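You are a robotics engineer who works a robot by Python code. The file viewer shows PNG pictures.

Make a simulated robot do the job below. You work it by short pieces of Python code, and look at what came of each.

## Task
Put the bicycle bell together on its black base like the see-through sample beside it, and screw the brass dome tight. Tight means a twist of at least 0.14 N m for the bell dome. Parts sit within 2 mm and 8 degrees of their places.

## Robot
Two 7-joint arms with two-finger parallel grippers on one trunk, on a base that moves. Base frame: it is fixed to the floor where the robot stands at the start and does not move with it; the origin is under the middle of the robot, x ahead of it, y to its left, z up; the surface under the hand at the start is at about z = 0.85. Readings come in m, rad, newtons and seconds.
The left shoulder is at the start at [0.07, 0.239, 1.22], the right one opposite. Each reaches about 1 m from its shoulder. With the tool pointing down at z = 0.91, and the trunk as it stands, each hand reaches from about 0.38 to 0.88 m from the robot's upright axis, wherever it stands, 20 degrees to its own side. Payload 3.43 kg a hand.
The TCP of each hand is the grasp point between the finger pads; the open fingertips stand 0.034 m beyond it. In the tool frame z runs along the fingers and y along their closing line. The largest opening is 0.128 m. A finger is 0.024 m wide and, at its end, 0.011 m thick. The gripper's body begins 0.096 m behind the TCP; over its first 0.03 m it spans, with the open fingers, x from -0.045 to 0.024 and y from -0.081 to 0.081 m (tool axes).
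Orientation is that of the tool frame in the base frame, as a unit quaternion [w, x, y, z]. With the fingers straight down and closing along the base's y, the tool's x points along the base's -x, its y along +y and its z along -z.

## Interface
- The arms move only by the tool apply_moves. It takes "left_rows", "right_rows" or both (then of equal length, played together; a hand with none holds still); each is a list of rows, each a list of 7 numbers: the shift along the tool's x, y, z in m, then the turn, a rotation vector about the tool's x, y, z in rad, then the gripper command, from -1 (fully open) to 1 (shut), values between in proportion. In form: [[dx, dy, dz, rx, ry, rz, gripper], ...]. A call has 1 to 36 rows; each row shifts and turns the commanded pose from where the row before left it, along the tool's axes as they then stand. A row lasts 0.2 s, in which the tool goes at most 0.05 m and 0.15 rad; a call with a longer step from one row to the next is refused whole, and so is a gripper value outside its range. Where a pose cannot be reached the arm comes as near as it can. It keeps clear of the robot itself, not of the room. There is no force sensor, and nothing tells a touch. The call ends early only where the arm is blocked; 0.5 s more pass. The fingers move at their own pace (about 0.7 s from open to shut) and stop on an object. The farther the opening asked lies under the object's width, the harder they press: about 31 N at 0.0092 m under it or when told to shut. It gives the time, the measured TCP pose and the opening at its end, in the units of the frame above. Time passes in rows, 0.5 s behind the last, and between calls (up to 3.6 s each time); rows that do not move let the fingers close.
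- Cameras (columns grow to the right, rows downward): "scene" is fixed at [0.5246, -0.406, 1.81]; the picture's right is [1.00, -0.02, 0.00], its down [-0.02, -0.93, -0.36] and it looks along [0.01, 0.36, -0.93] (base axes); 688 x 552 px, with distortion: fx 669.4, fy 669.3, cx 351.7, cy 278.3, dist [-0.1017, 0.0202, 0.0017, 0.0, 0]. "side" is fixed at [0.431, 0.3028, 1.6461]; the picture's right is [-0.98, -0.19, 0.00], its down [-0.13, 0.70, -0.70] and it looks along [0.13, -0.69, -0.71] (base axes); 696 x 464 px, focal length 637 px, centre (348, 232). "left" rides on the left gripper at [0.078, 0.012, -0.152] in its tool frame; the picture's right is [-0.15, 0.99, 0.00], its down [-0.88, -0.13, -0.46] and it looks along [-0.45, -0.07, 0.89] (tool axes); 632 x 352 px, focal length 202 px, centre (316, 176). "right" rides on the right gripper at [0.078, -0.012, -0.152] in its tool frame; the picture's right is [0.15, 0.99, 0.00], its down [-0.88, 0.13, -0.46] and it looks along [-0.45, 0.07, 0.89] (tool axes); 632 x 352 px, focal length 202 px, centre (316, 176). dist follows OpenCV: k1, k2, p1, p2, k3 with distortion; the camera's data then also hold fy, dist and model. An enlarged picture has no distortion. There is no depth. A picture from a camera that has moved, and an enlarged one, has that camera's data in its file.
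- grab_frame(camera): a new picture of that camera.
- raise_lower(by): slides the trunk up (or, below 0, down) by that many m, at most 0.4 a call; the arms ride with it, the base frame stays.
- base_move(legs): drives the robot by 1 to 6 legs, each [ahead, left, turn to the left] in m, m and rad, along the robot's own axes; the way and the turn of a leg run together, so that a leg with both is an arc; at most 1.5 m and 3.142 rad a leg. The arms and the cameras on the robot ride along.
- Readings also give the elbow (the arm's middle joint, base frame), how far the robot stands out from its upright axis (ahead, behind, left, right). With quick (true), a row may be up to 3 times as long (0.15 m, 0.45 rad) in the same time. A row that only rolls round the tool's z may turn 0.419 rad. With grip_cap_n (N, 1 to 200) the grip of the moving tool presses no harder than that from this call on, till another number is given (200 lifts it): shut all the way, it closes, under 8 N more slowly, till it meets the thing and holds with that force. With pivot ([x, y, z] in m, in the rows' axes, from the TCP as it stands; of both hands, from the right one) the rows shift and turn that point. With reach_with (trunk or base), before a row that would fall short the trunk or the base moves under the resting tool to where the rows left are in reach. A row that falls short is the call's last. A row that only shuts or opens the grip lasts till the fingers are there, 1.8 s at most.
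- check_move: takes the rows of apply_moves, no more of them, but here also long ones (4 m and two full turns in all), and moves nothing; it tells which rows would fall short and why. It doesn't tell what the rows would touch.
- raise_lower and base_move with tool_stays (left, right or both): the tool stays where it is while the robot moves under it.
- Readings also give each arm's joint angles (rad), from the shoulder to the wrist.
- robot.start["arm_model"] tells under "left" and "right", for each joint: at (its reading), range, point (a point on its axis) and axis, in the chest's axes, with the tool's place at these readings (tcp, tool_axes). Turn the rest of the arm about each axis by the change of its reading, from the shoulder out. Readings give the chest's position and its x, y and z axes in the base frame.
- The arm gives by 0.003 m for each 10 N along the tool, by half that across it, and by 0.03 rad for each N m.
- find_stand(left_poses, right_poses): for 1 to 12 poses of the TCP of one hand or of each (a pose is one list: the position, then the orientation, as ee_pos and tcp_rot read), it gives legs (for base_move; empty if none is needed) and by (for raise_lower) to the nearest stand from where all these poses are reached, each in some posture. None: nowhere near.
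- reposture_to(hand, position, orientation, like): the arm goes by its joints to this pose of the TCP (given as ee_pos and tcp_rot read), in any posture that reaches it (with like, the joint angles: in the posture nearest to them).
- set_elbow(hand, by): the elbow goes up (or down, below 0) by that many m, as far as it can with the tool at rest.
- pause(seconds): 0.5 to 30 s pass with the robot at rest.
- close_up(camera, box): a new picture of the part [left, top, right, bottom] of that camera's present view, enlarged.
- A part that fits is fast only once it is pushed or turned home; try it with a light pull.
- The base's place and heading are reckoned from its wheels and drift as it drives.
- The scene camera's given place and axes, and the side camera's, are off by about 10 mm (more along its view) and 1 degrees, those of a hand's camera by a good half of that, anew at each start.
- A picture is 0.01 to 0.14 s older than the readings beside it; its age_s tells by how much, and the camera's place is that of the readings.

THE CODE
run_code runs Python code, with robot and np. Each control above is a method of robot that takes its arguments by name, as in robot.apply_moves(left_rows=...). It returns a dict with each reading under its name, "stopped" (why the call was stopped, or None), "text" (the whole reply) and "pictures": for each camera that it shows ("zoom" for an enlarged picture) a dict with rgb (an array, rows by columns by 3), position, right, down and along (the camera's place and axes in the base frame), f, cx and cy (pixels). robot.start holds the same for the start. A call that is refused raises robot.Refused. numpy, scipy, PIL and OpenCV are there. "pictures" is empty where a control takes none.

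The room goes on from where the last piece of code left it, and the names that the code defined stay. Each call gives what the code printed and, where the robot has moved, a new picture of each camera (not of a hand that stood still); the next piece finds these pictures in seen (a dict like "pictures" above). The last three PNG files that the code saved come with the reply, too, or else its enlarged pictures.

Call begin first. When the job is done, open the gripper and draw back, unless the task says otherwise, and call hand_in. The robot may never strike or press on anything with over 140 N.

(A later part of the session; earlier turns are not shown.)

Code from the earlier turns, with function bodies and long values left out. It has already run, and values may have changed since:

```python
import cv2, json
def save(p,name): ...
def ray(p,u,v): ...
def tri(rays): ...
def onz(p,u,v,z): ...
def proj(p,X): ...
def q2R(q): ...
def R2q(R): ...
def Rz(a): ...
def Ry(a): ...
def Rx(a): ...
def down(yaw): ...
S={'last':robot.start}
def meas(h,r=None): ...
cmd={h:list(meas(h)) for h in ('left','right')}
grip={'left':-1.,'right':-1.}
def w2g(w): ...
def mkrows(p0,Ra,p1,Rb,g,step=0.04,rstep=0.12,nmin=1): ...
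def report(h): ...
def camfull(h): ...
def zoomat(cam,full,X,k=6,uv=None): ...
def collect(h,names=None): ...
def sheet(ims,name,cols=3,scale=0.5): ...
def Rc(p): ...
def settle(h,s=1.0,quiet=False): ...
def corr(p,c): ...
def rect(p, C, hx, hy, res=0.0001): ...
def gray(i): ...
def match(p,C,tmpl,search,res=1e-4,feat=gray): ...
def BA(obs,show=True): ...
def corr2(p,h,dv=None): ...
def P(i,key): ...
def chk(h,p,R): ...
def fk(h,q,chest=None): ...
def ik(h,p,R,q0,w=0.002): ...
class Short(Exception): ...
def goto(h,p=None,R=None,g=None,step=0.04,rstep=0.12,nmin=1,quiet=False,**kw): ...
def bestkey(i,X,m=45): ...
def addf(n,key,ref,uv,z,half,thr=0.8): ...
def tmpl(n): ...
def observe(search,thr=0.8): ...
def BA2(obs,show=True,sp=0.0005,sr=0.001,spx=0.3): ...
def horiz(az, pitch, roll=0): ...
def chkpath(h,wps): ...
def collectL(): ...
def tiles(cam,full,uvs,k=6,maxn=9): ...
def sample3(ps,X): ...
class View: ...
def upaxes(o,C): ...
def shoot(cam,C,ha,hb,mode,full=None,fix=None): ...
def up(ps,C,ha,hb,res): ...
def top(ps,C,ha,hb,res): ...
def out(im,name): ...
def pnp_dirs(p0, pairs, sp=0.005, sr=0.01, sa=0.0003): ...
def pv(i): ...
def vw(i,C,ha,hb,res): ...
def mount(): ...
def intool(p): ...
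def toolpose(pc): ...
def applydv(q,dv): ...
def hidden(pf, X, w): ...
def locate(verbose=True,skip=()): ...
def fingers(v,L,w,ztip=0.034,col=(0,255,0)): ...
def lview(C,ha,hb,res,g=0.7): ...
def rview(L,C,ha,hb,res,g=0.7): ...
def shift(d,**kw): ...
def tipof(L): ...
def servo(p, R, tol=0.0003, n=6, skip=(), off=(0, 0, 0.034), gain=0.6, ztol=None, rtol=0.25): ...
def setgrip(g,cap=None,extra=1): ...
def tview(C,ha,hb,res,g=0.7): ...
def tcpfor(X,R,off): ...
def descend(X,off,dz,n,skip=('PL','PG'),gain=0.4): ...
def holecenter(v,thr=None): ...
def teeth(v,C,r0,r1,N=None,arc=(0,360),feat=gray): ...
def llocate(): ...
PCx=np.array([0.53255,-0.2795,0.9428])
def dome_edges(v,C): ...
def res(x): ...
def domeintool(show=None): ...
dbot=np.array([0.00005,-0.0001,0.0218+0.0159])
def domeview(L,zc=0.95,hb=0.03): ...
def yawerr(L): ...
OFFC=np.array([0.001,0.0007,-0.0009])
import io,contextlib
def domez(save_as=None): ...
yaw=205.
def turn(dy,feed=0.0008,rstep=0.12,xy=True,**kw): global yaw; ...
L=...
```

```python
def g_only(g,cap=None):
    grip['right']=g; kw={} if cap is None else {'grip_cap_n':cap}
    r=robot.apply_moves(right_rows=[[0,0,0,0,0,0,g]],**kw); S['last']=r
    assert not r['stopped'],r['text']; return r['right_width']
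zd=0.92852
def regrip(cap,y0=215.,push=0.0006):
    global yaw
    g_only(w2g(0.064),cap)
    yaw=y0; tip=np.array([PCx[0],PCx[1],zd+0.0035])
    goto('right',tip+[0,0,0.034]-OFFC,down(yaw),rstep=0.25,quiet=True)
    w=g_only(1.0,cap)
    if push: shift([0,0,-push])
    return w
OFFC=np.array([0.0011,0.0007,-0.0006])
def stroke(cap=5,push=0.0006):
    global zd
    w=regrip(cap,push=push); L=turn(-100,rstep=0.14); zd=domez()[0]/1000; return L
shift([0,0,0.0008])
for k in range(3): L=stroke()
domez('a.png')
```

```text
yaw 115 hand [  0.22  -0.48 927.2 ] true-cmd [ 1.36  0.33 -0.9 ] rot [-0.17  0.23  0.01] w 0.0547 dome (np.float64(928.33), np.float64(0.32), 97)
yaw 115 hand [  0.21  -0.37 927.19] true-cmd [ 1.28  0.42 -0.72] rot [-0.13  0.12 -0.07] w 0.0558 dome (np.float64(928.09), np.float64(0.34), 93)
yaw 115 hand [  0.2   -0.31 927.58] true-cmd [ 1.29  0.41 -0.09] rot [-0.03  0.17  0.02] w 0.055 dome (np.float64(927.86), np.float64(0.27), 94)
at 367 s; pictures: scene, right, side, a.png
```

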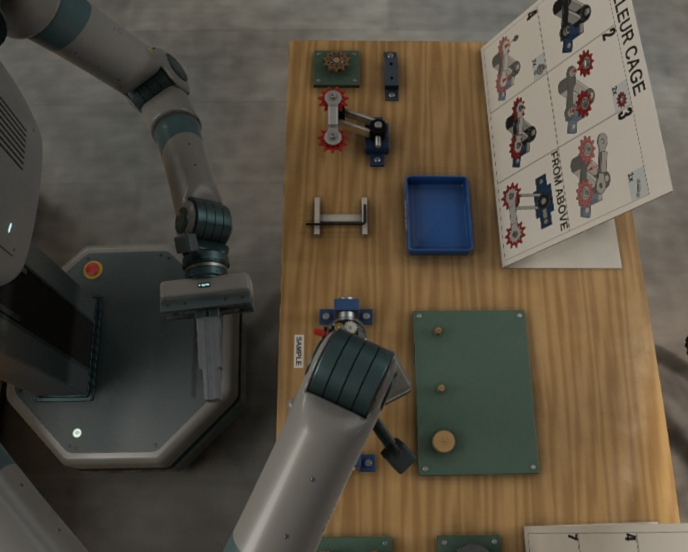

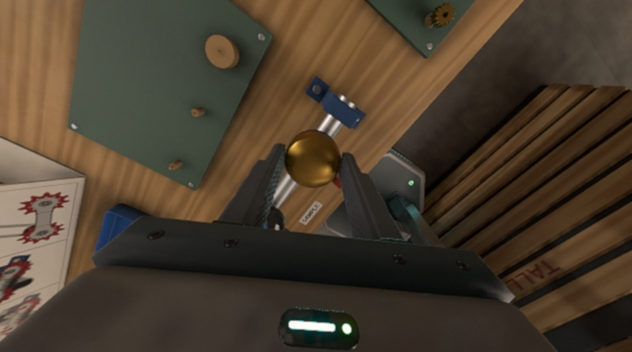

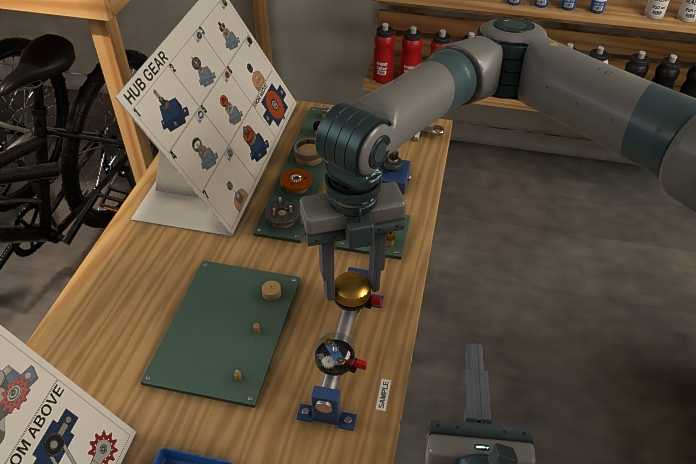

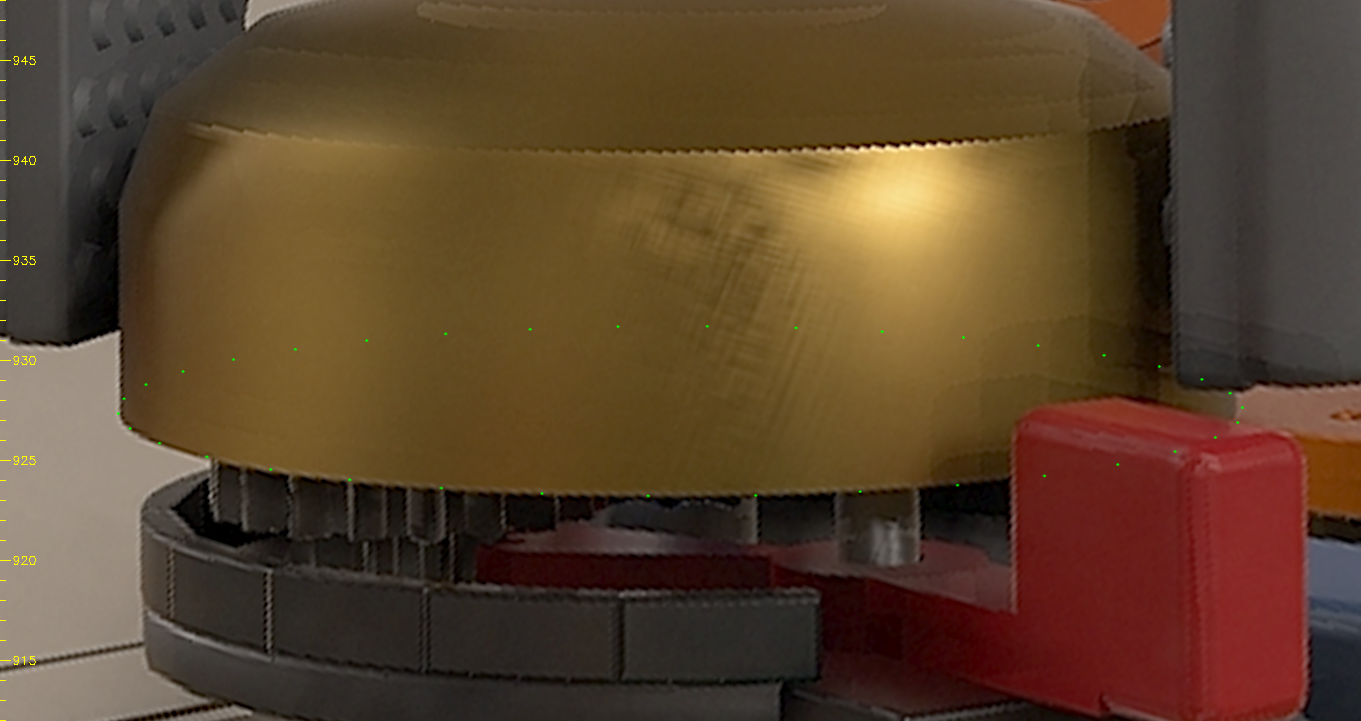

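```python
def run(n,cap=5):
    for k in range(n):
        z0=zd; L=stroke(cap,push=0)
        if z0-zd<0.00013 or yawerr(L)[2]>0.4: print('change: stop'); break
    return L
L=run(10); print(domez('a.png'))
```

```text
yaw 115 hand [ -0.44   0.92 928.74] true-cmd [0.65 1.62 0.7 ] rot [0.01 0.16 0.31] w 0.0553 dome (np.float64(927.64), np.float64(0.32), 93)
yaw 115 hand [  0.02   0.09 927.72] true-cmd [ 1.02  0.75 -0.1 ] rot [0.06 0.01 0.29] w 0.0557 dome (np.float64(927.48), np.float64(0.39), 94)
yaw 115 hand [ -0.    -0.01 927.91] true-cmd [1.09 0.63 0.31] rot [0.11 0.16 0.65] w 0.0549 dome (np.float64(927.19), np.float64(0.33), 91)
change: stop
(np.float64(927.19), np.float64(0.34), 91)
at 393 s; pictures: scene, left, side, a.png
```

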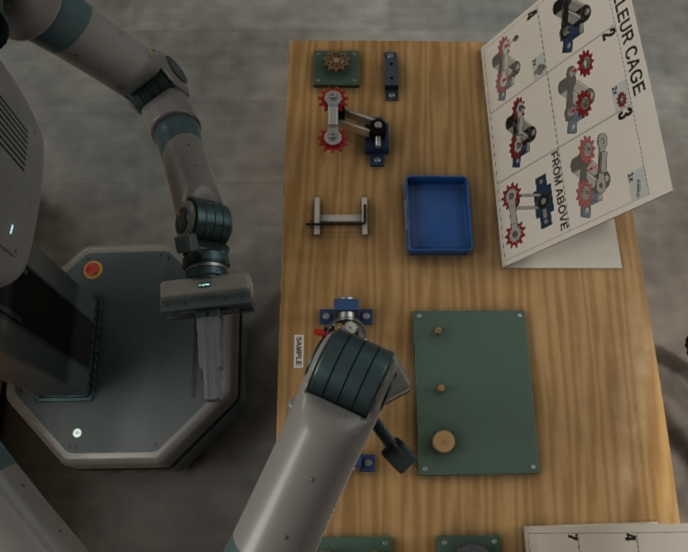

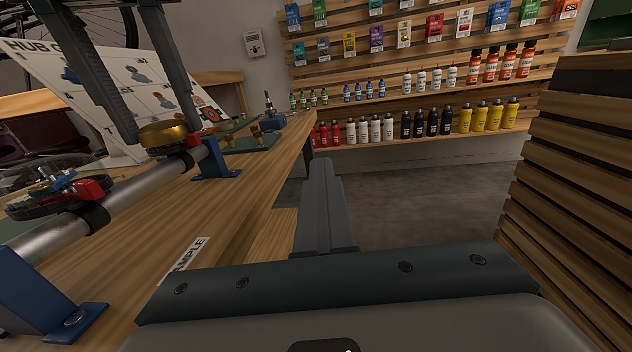

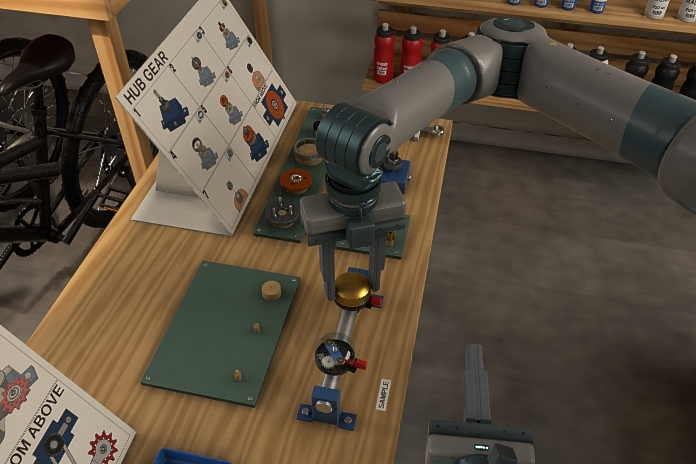

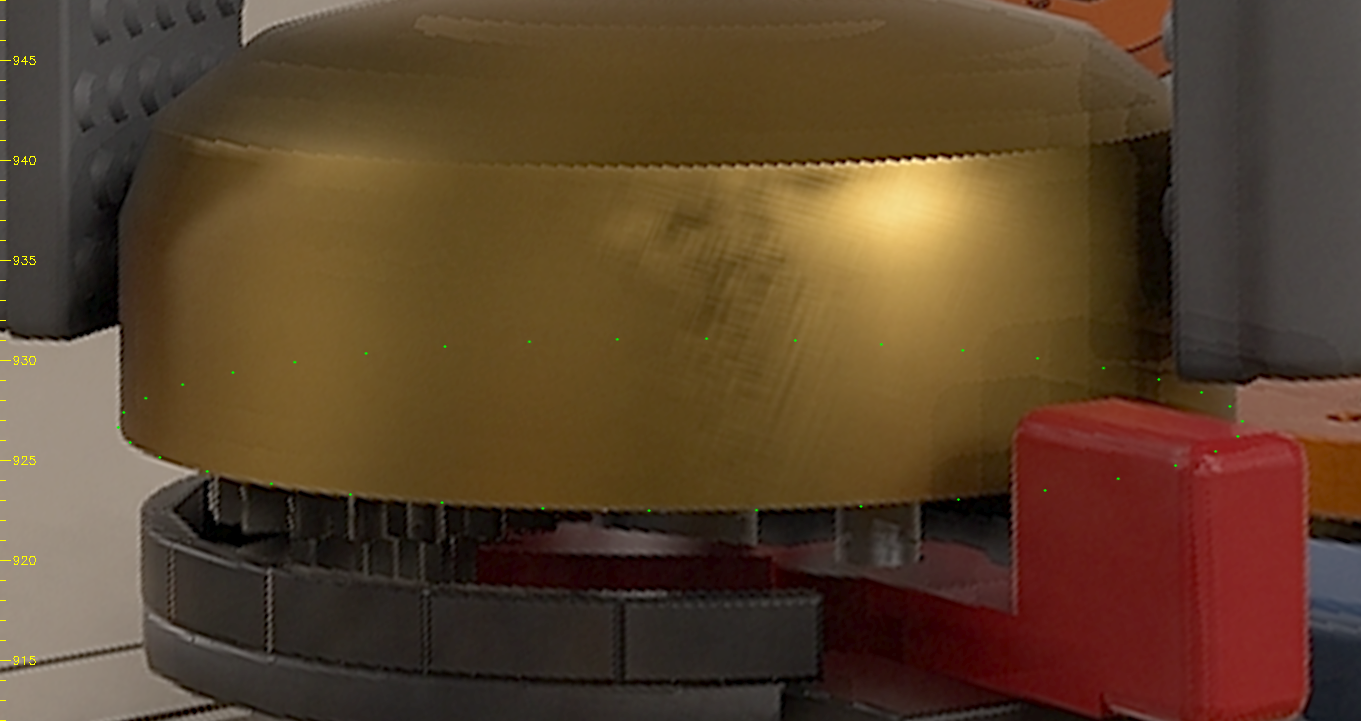

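```python
for s_ in (0.5,1,2):
    settle('right',s_,quiet=True); L=locate(False); print(np.round(yawerr(L),2))
def run(n,cap=5):
    for k in range(n):
        z0=zd; L=stroke(cap,push=0)
        settle('right',1,quiet=True); L=locate(False); print('   settled',np.round(yawerr(L),2))
        if z0-zd<0.00012: print('change: stop'); break
    return L
L=run(8); print(domez('a.png'))
```

```text
[0.16 0.17 0.59]
[0.18 0.17 0.59]
[0.18 0.18 0.59]
yaw 115 hand [ -0.33   0.73 928.33] true-cmd [0.83 1.34 0.96] rot [0.14 0.26 0.41] w 0.0557 dome (np.float64(926.97), np.float64(0.31), 90)
   settled [0.18 0.27 0.26]
yaw 115 hand [ -0.44   0.95 928.23] true-cmd [0.62 1.49 1.08] rot [0.24 0.11 0.74] w 0.0551 dome (np.float64(926.75), np.float64(0.31), 89)
   settled [0.26 0.15 0.72]
yaw 115 hand [ -0.11   0.21 928.39] true-cmd [0.87 0.72 1.47] rot [ 0.29 -0.01  0.69] w 0.0557 dome (np.float64(926.54), np.float64(0.24), 90)
   settled [ 0.32 -0.02  0.56]
yaw 115 hand [ -0.19   0.52 927.94] true-cmd [0.86 1.02 1.21] rot [0.31 0.09 0.83] w 0.0554 dome (np.float64(926.35), np.float64(0.31), 90)
   settled [0.3  0.11 0.87]
yaw 115 hand [ -0.12   0.29 928.13] true-cmd [0.85 1.   1.59] rot [-0.01 -0.03  0.52] w 0.0547 dome (np.float64(926.13), np.float64(0.28), 91)
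   settled [-0.   -0.01  0.36]
yaw 115 hand [  0.18  -0.24 929.3 ] true-cmd [1.19 0.56 3.  ] rot [-0.15  0.04  0.76] w 0.0552 dome (np.float64(925.9), np.float64(0.38), 89)
   settled [-0.17  0.11  0.59]
yaw 115 hand [  0.1   -0.1  928.02] true-cmd [1.13 0.63 1.95] rot [-0.04  0.06  0.69] w 0.0556 dome (np.float64(925.66), np.float64(0.34), 88)
   settled [-0.06  0.14  0.58]
yaw 115 hand [ -0.45   1.01 928.99] true-cmd [0.55 1.75 3.16] rot [-0.06  0.01  1.13] w 0.0558 dome (np.float64(925.5), np.float64(0.33), 88)
   settled [-0.05  0.03  1.01]
(np.float64(925.52), np.float64(0.31), 89)
at 463 s; pictures: scene, left, side, a.png
```

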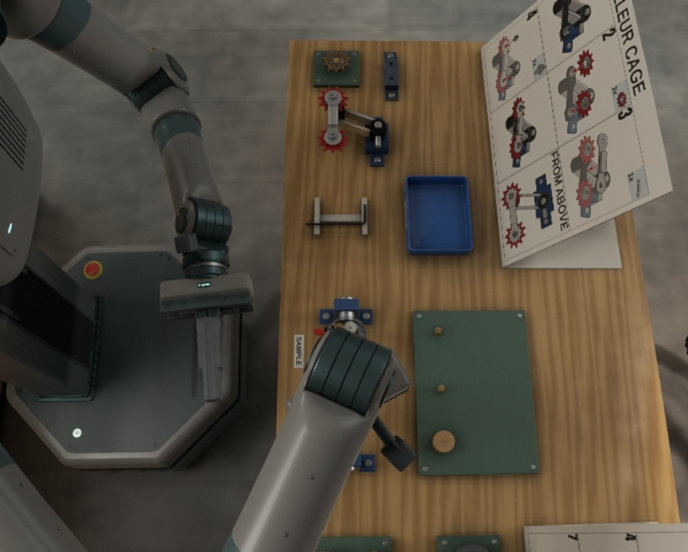

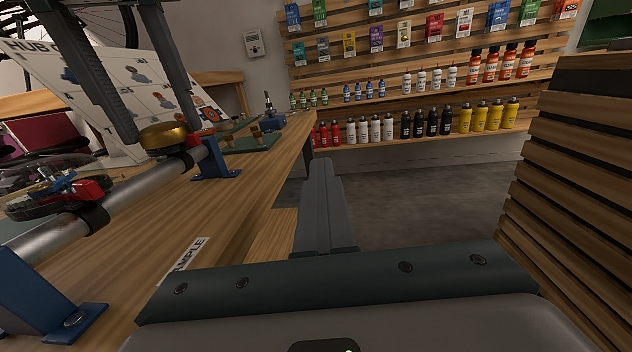

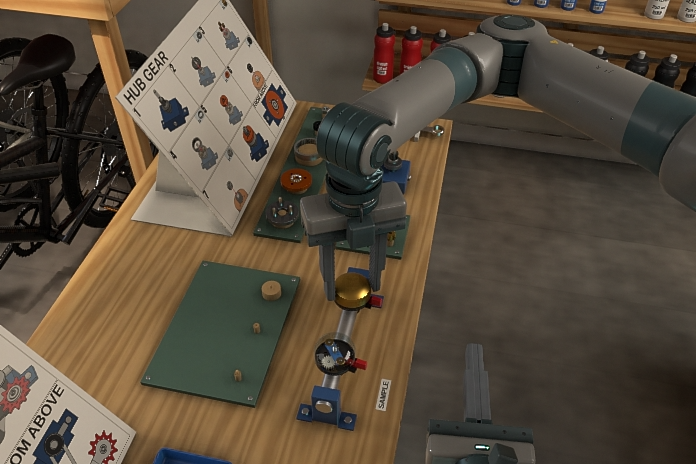

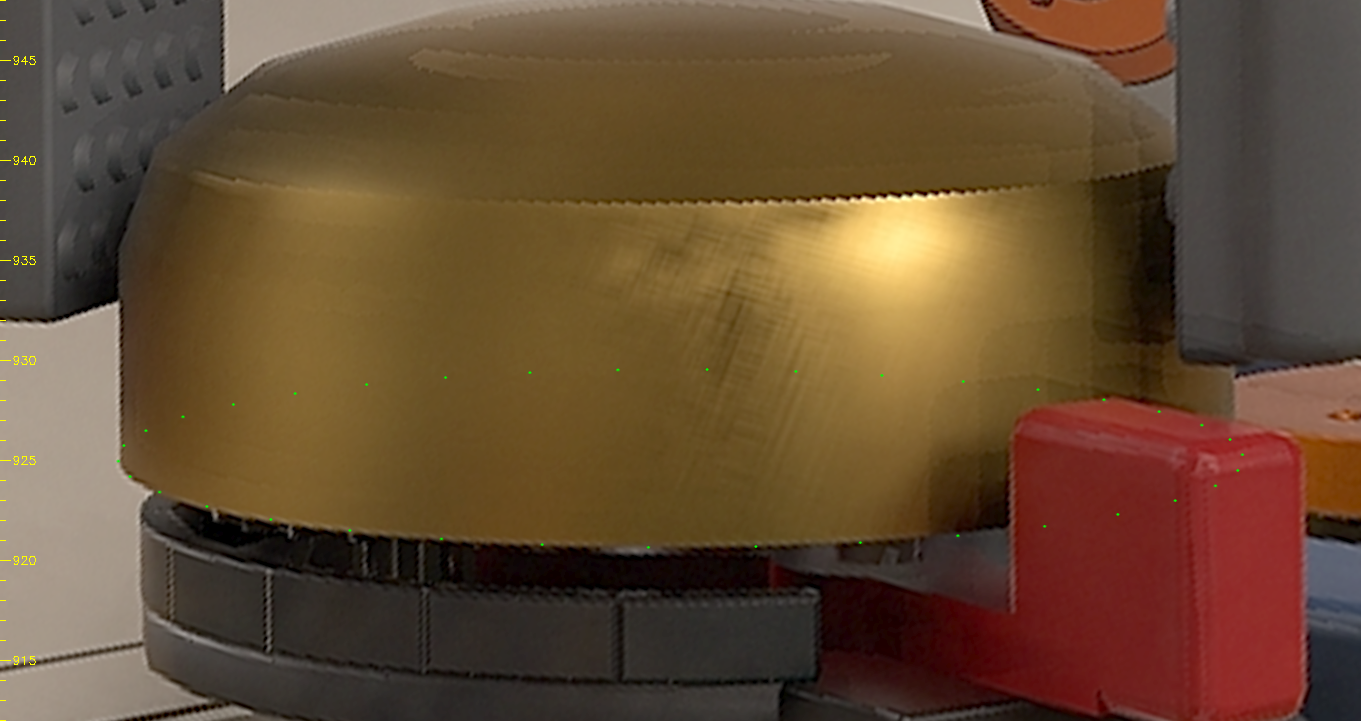

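```python
g_only(w2g(0.064)); settle('right',1); L=locate()
goto('right',None,down(165),rstep=0.25,quiet=True); yaw=165.; settle('right',1); L=locate()
goto('right',None,down(145),rstep=0.12,quiet=True); yaw=145.; settle('right',1); L=locate()
print(S['last']['text'])
```

```text
right pos [ 0.5321 -0.2785  0.9655] err mm [0.65 1.7  1.97] rot err deg [0.06 0.1  0.99] w 0.0637 stopped None
loc [ 532.5  -277.82  965.27] vs cmd [1.05 2.38 1.74] rot [-0.03  0.07  1.  ] | BS1:0.3 L1:0.2 L2:0.1 TS1:0.2 TS3:0.2 TS4:0.1
right pos [ 0.5319 -0.2784  0.967 ] err mm [0.45 1.8  3.47] rot err deg [0.01 0.11 0.75] w 0.0637 stopped None
loc [ 532.4  -278.43  965.76] vs cmd [0.95 1.77 2.23] rot [0.06 0.08 0.85] | BS1:0.2 BS3:0.1 SG:0.1 TS1:0.1 TS4:0.1
right pos [ 0.532  -0.2789  0.9679] err mm [0.55 1.3  4.37] rot err deg [0.43 0.22 0.92] w 0.0637 stopped None
loc [ 532.82 -278.67  965.36] vs cmd [1.37 1.53 1.83] rot [0.29 0.2  0.93] | BS1:0.1 BS3:0.1 L2:0.1 SG:0.0 TS1:0.1 TS4:0.0
t: 470.4
left_ee_pos: [0.3435, -0.211, 0.8859]
left_tcp_rot: [0.478, 0.523, -0.478, 0.52]
left_width: 0.0
left_joint angles: [0.3, 0.3, -1.155, 2.021, 1.11, -0.354, 2.473]
left_elbow: [0.2071, 0.3365, 0.8234]
right_ee_pos: [0.532, -0.2789, 0.9679]
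right_tcp_rot: [-0.003, 0.956, -0.293, -0.003]
right_width: 0.0637
right_joint angles: [1.393, 0.929, -1.384, 2.046, 1.499, -1.656, -1.443]
right_elbow: [0.35, -0.562, 1.1763]
trunk travel left (down, up): [-0.7, 0.24]
robot x, y, heading: [-0.0005, -0.0006, -0.001]
stands out: [0.626, 0.299, 0.409, 0.64]
chest position: [0.0039, -0.0018, 1.2209]
chest axes: [[1.0, 0.0, -0.0031], [0.0, 1.0, 0.0012], [0.0031, -0.0012, 1.0]]
at 470 s; pictures: scene, right, left, side, 2875_zoom.png, 2876_zoom.png, 2877_zoom.png
```

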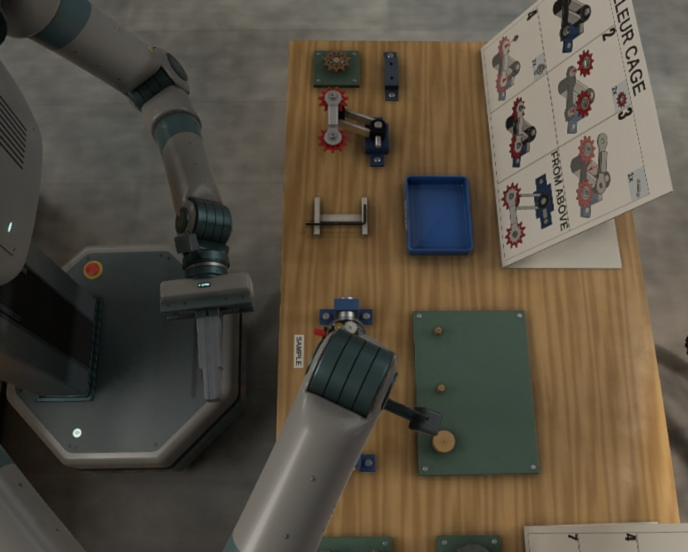

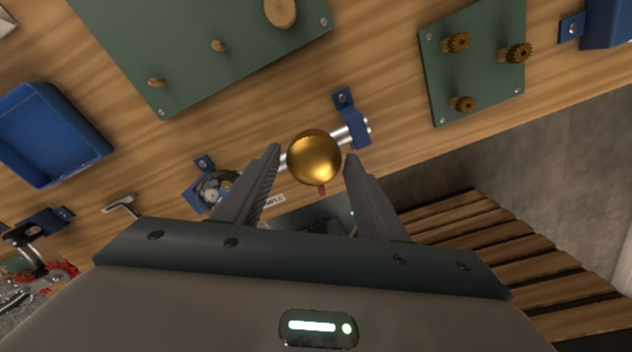

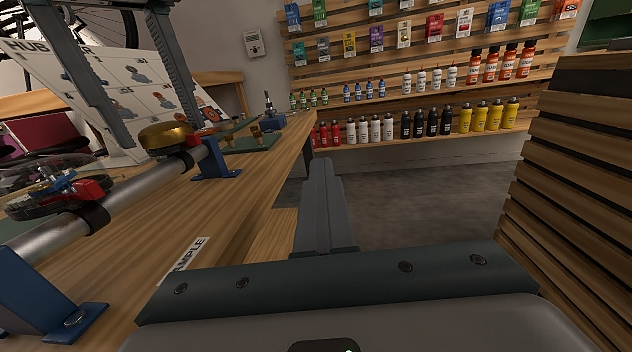

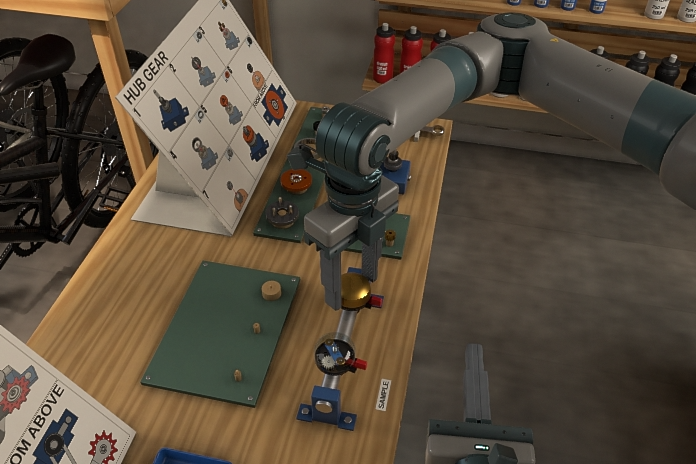

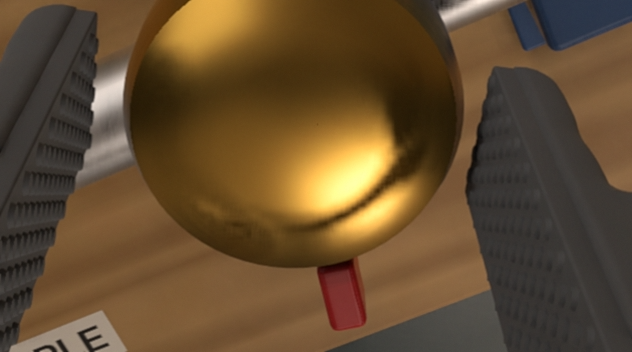

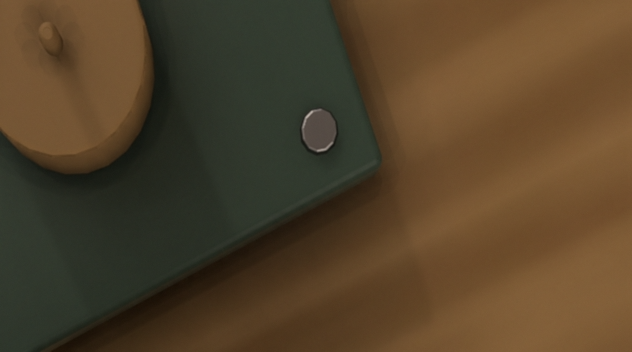

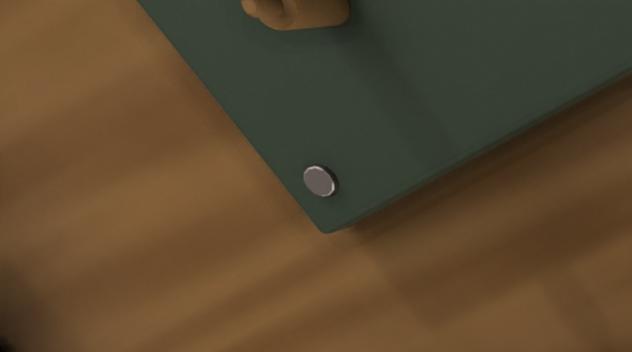

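```python
def regrip(cap,y0=215.,push=0,depth=0.0035):
    global yaw
    g_only(w2g(0.064),cap)
    yaw=y0; goto('right',None,down(yaw),rstep=0.25,quiet=True)
    tip=np.array([PCx[0],PCx[1],zd+depth])
    for k in range(3):
        L=locate(False); e=tip-(L['p']+L['R']@[0,0,0.034])
        if np.hypot(e[0],e[1])<0.0007 and abs(e[2])<0.001: break
        assert np.abs(e).max()<0.006
        shift(e*(0.9 if np.abs(e).max()>0.0015 else 0.6))
    w=g_only(1.0,cap); L=locate(False)
    print('gripped w',w,'tip err',np.round((L['p']+L['R']@[0,0,0.034]-tip)*1000,2),'rot',np.round(yawerr(L),2))
    return L
def run(n,cap=5):
    for k in range(n):
        z0=zd; L=stroke(cap,push=0)
        if z0-zd<0.00012: print('change: stop'); break
    return L
L=run(5); print(domez('a.png'))
```

```text
gripped w 0.0546 tip err [-0.2  -0.12  0.19] rot [0.13 0.11 0.81]
yaw 115 hand [  0.08   0.01 925.02] true-cmd [1.62 0.67 2.43] rot [ 0.41 -0.02  0.89] w 0.055 dome (np.float64(925.47), np.float64(0.35), 89)
change: stop
(np.float64(925.47), np.float64(0.35), 88)
at 478 s; pictures: scene, right, side, a.png
```

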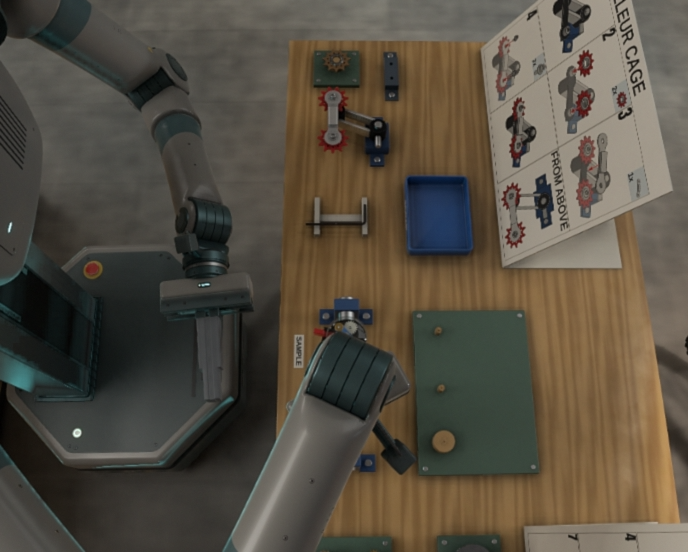

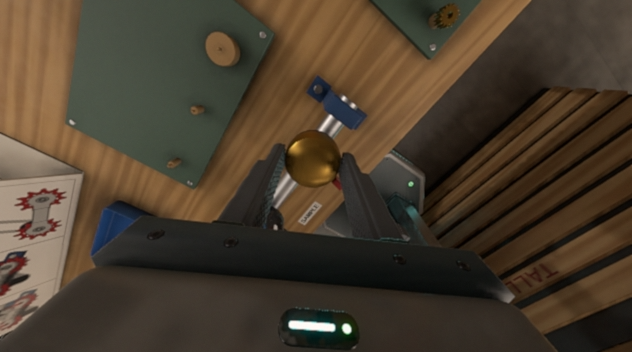

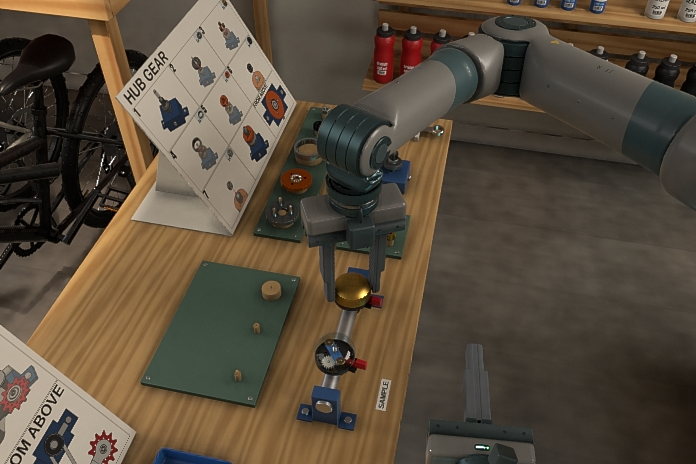

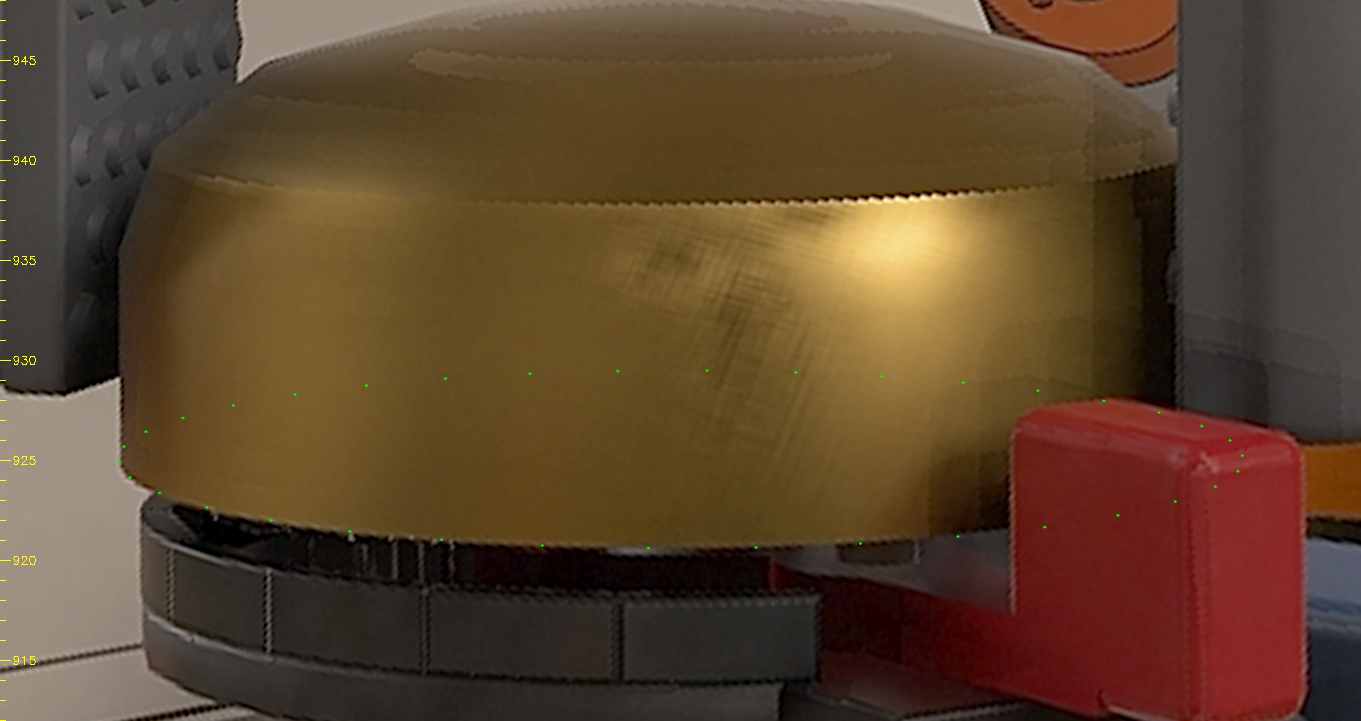

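```python
g_only(w2g(0.064))
yaw=185.; goto('right',None,down(yaw),rstep=0.25,quiet=True)
tip=np.array([PCx[0],PCx[1],zd+0.003])
for k in range(4):
    L=locate(False); e=tip-(L['p']+L['R']@[0,0,0.034])
    if np.hypot(e[0],e[1])<0.0005 and abs(e[2])<0.001: break
    shift(e*0.6)
def steps(n,d,stop=None):
    global yaw
    o=[]
    for k in range(n):
        yaw-=d; goto('right',None,down(yaw),quiet=True); L=locate(False); lag=yawerr(L)[2]; o.append(lag)
        print(f'cmd {yaw:.1f} lag {lag:.2f} tilt',np.round(yawerr(L)[:2],2),'j7',S['last']['right_joint angles'][6],'w',S['last']['right_width'])
        if stop is not None and lag>stop: break
    return o
base=steps(10,0.5); print(np.mean(base[2:]),np.std(base[2:]))
```

```text
cmd 184.5 lag 1.09 tilt [0.17 0.09] j7 -2.133 w 0.0643
cmd 184.0 lag 1.05 tilt [0.21 0.16] j7 -2.124 w 0.0643
cmd 183.5 lag 1.08 tilt [0.3  0.21] j7 -2.115 w 0.0643
cmd 183.0 lag 1.06 tilt [0.35 0.29] j7 -2.107 w 0.0643
cmd 182.5 lag 1.02 tilt [-0.  -0.1] j7 -2.091 w 0.0643
cmd 182.0 lag 1.06 tilt [-0.02 -0.06] j7 -2.084 w 0.0643
cmd 181.5 lag 1.08 tilt [ 0.04 -0.04] j7 -2.077 w 0.0643
cmd 181.0 lag 1.07 tilt [0.1  0.04] j7 -2.07 w 0.0643
cmd 180.5 lag 1.08 tilt [0.11 0.07] j7 -2.059 w 0.0643
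cmd 180.0 lag 1.13 tilt [0.21 0.15] j7 -2.053 w 0.0643
1.0704173155639005 0.027652004194497617
at 485 s; pictures: scene, right, side, 3023_zoom.png, 3024_zoom.png, 3025_zoom.png
```

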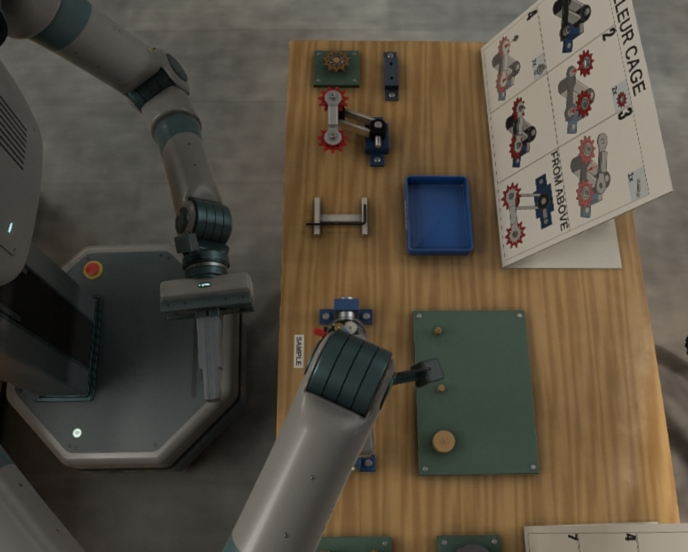

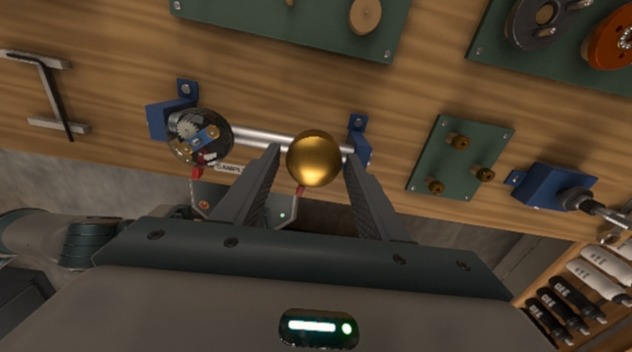

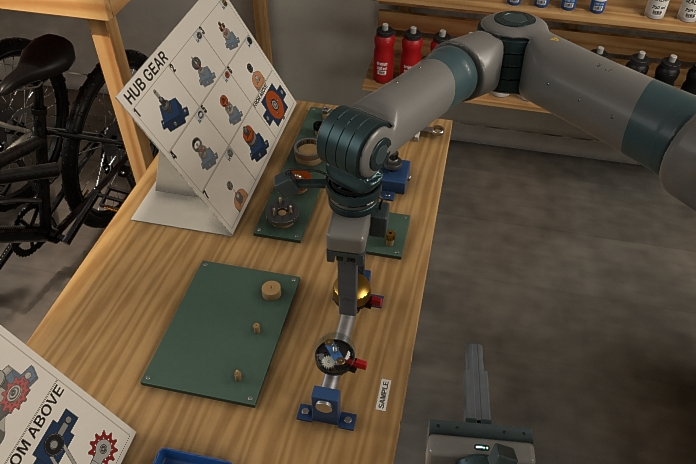

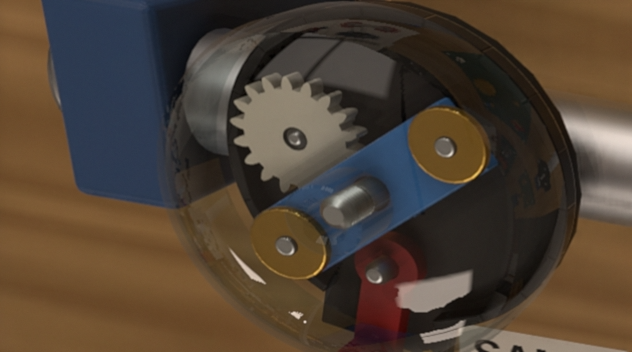

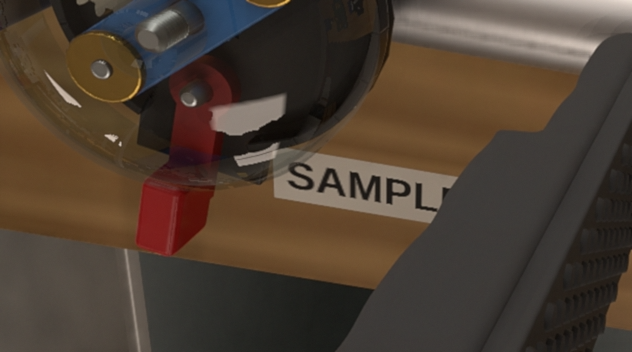

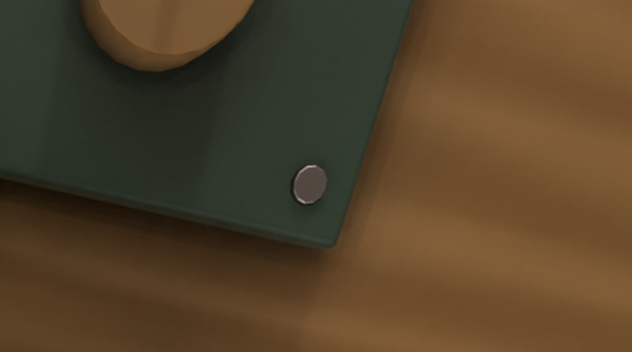

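```python
print(g_only(1.0,15)); settle('right',0.5,quiet=True); L=locate(); 
o=steps(14,0.4,stop=1.07+0.43); print(domez())
```

```text
0.0546
loc [ 532.16 -279.56  962.38] vs cmd [1.26 0.86 2.09] rot [0.13 0.22 0.99] | BS1:0.2 BS3:0.1 L1:0.0 L2:0.2 SG:0.1 TS1:0.1
cmd 179.6 lag 1.34 tilt [0.15 0.22] j7 -2.053 w 0.0545
cmd 179.2 lag 1.52 tilt [0.15 0.23] j7 -2.047 w 0.0547
(np.float64(925.47), np.float64(0.31), 89)
at 487 s; pictures: scene, right, side, 3051_zoom.png, 3053_zoom.png, 3055_zoom.png
```

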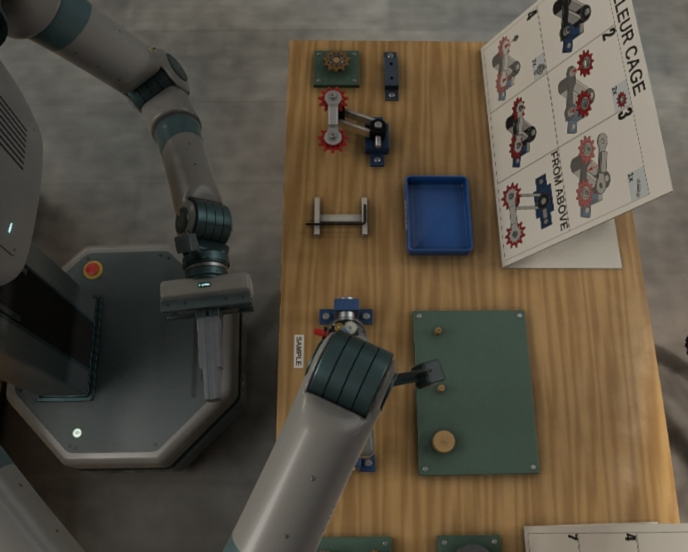

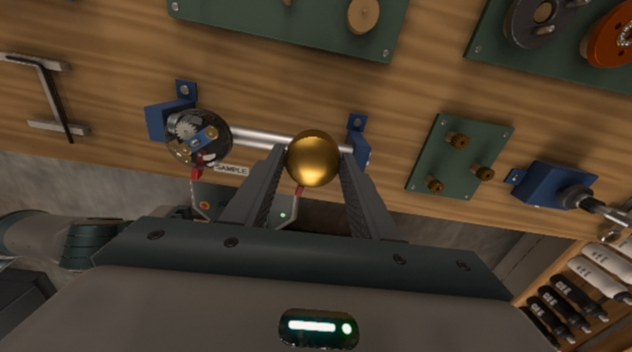

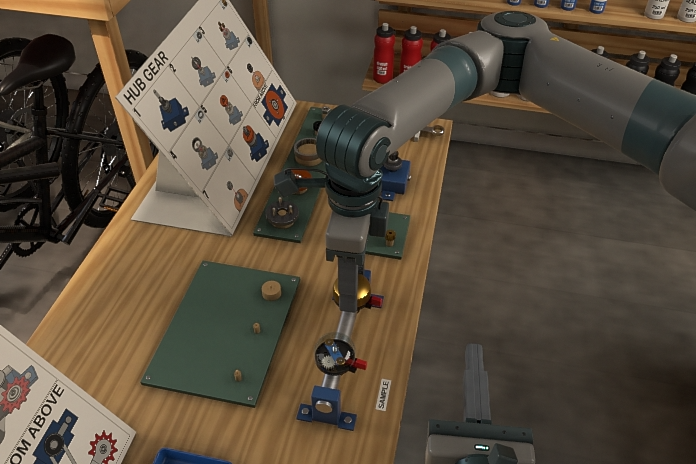

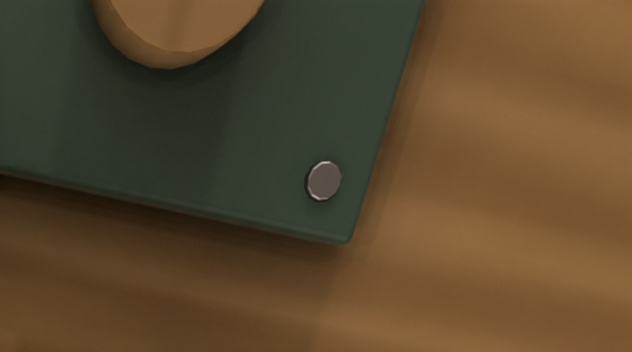

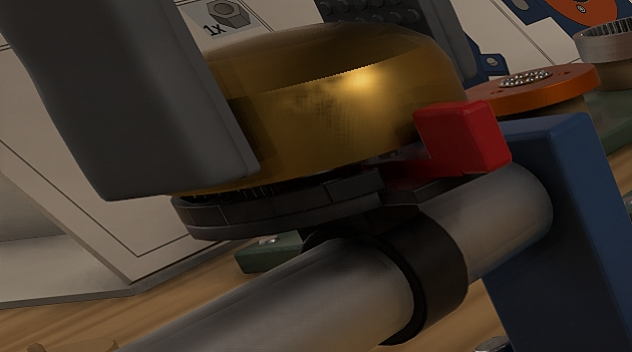

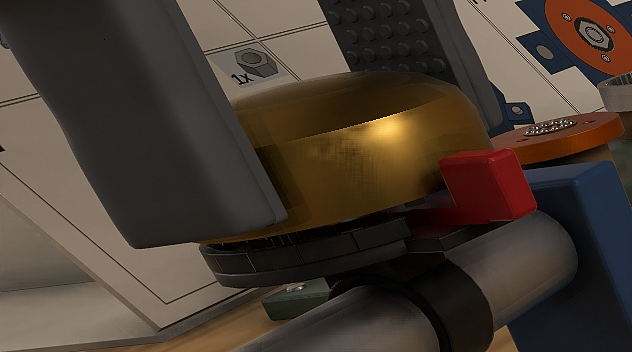

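```python
for s_ in (0.5,1.0,2.0):
    settle('right',s_,quiet=True); L=locate(False); print('after',s_,np.round(yawerr(L),2))
o=steps(10,0.25,stop=1.07+0.58)
for s_ in (0.5,1.0):
    settle('right',s_,quiet=True); L=locate(False); print('after',s_,np.round(yawerr(L),2))
print(domez('a.png'))
```

```text
after 0.5 [0.14 0.24 1.37]
after 1.0 [0.16 0.24 1.32]
after 2.0 [0.16 0.24 1.27]
cmd 178.9 lag 1.51 tilt [0.16 0.24] j7 -2.046 w 0.0548
cmd 178.7 lag 1.76 tilt [0.16 0.24] j7 -2.046 w 0.0548
after 0.5 [0.19 0.26 1.5 ]
after 1.0 [0.2  0.27 1.42]
(np.float64(925.45), np.float64(0.32), 89)
at 493 s; pictures: scene, side, a.png
```

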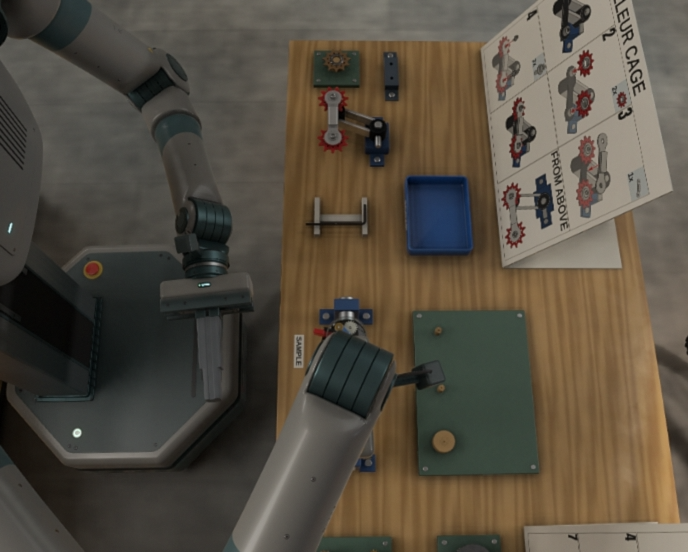

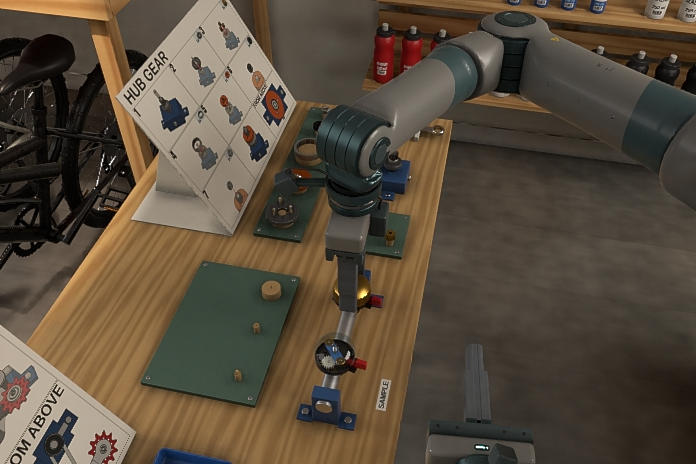

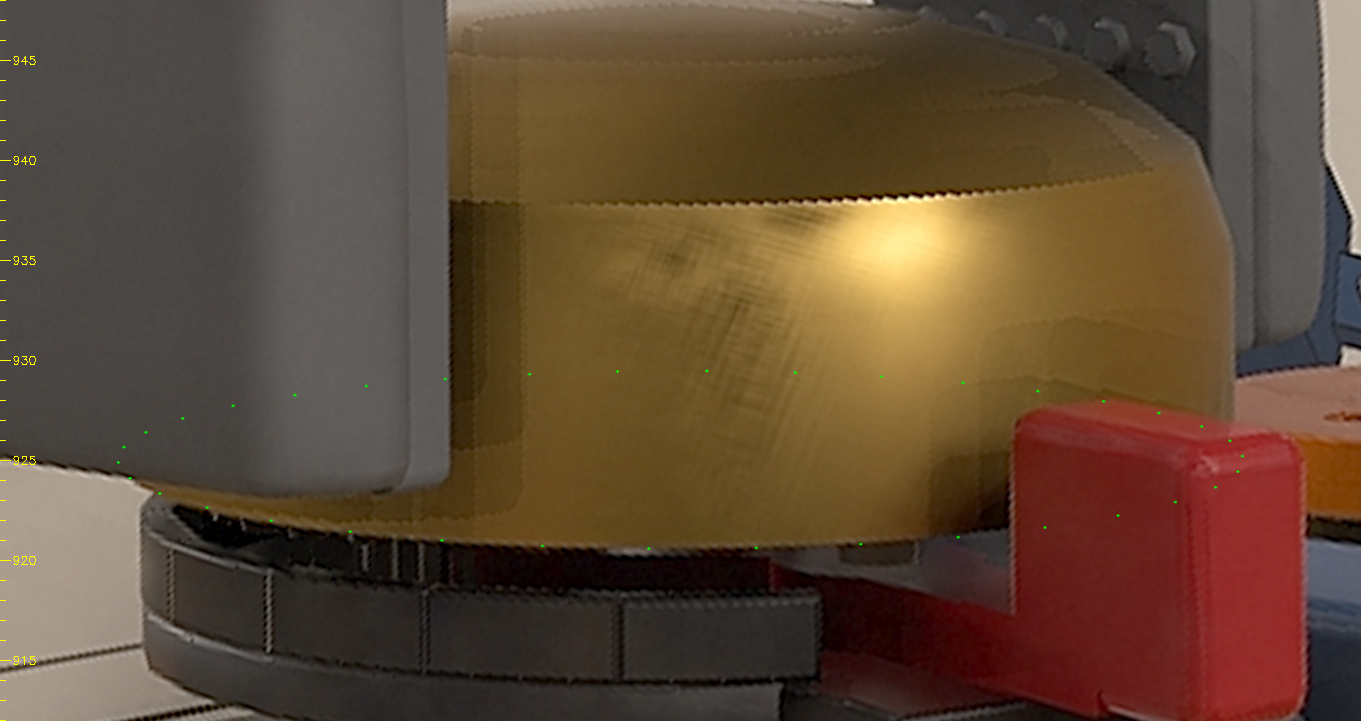

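```python
for cap in (5,8):
    g_only(w2g(0.064),cap); b=steps(4,0.5)
    g_only(1.0,cap); settle('right',0.5,quiet=True); print('cap',cap,'closed',np.round(yawerr(locate(False)),2))
    o=steps(10,0.5); print('cap',cap,'free',np.round(np.mean(b[1:]),2),'loaded',np.round(np.mean(o[3:]),2),'N m',np.round(np.radians(np.mean(o[3:])-np.mean(b[1:]))/0.03,2),domez())
```

```text
cmd 178.2 lag 1.10 tilt [ 0.28 -0.12] j7 -2.023 w 0.0639
cmd 177.7 lag 1.00 tilt [ 0.37 -0.04] j7 -2.016 w 0.0639
cmd 177.2 lag 1.06 tilt [ 0.05 -0.01] j7 -2.004 w 0.0639
cmd 176.7 lag 1.02 tilt [0.03 0.09] j7 -1.997 w 0.0639
cap 5 closed [0.14 0.2  1.  ]
cmd 176.2 lag 1.29 tilt [0.16 0.24] j7 -1.995 w 0.0551
cmd 175.7 lag 1.28 tilt [0.19 0.07] j7 -1.983 w 0.0553
cmd 175.2 lag 1.28 tilt [ 0.19 -0.16] j7 -1.972 w 0.0553
cmd 174.7 lag 1.53 tilt [0.2  0.07] j7 -1.97 w 0.0553
cmd 174.2 lag 1.27 tilt [0.08 0.24] j7 -1.958 w 0.0556
cmd 173.7 lag 1.31 tilt [-0.   -0.06] j7 -1.946 w 0.0556
cmd 173.2 lag 1.43 tilt [-0.02  0.1 ] j7 -1.939 w 0.0556
cmd 172.7 lag 1.22 tilt [-0.05  0.16] j7 -1.927 w 0.0558
cmd 172.2 lag 1.24 tilt [-0.14  0.11] j7 -1.916 w 0.0555
cmd 171.7 lag 1.18 tilt [0.07 0.13] j7 -1.911 w 0.0556
cap 5 free 1.03 loaded 1.31 N m 0.17 (np.float64(925.47), np.float64(0.27), 88)
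cmd 171.2 lag 1.13 tilt [0.2  0.19] j7 -1.902 w 0.0638
cmd 170.7 lag 1.26 tilt [0.18 0.18] j7 -1.897 w 0.0638
cmd 170.2 lag 1.26 tilt [0.23 0.24] j7 -1.887 w 0.0638
cmd 169.7 lag 0.99 tilt [ 0.36 -0.06] j7 -1.871 w 0.0638
cap 8 closed [0.1  0.24 0.83]
cmd 169.2 lag 1.06 tilt [0.07 0.27] j7 -1.864 w 0.0556
cmd 168.7 lag 1.24 tilt [-0.02 -0.1 ] j7 -1.854 w 0.0556
cmd 168.2 lag 1.40 tilt [-0.04  0.1 ] j7 -1.848 w 0.0556
cmd 167.7 lag 1.12 tilt [-0.07  0.25] j7 -1.838 w 0.0556
cmd 167.2 lag 1.20 tilt [-0.15 -0.01] j7 -1.827 w 0.0556
cmd 166.7 lag 1.60 tilt [-0.16 -0.09] j7 -1.826 w 0.0556
cmd 166.2 lag 1.36 tilt [-0.1   0.04] j7 -1.815 w 0.0556
cmd 165.7 lag 1.47 tilt [-0.07  0.15] j7 -1.81 w 0.0557
cmd 165.2 lag 1.61 tilt [0.02 0.22] j7 -1.805 w 0.0557
cmd 164.7 lag 1.35 tilt [0.05 0.2 ] j7 -1.792 w 0.0557
cap 8 free 1.17 loaded 1.39 N m 0.13 (np.float64(925.49), np.float64(0.32), 89)
at 512 s; pictures: scene, right, left, side, 3395_zoom.png, 3397_zoom.png, 3399_zoom.png
```

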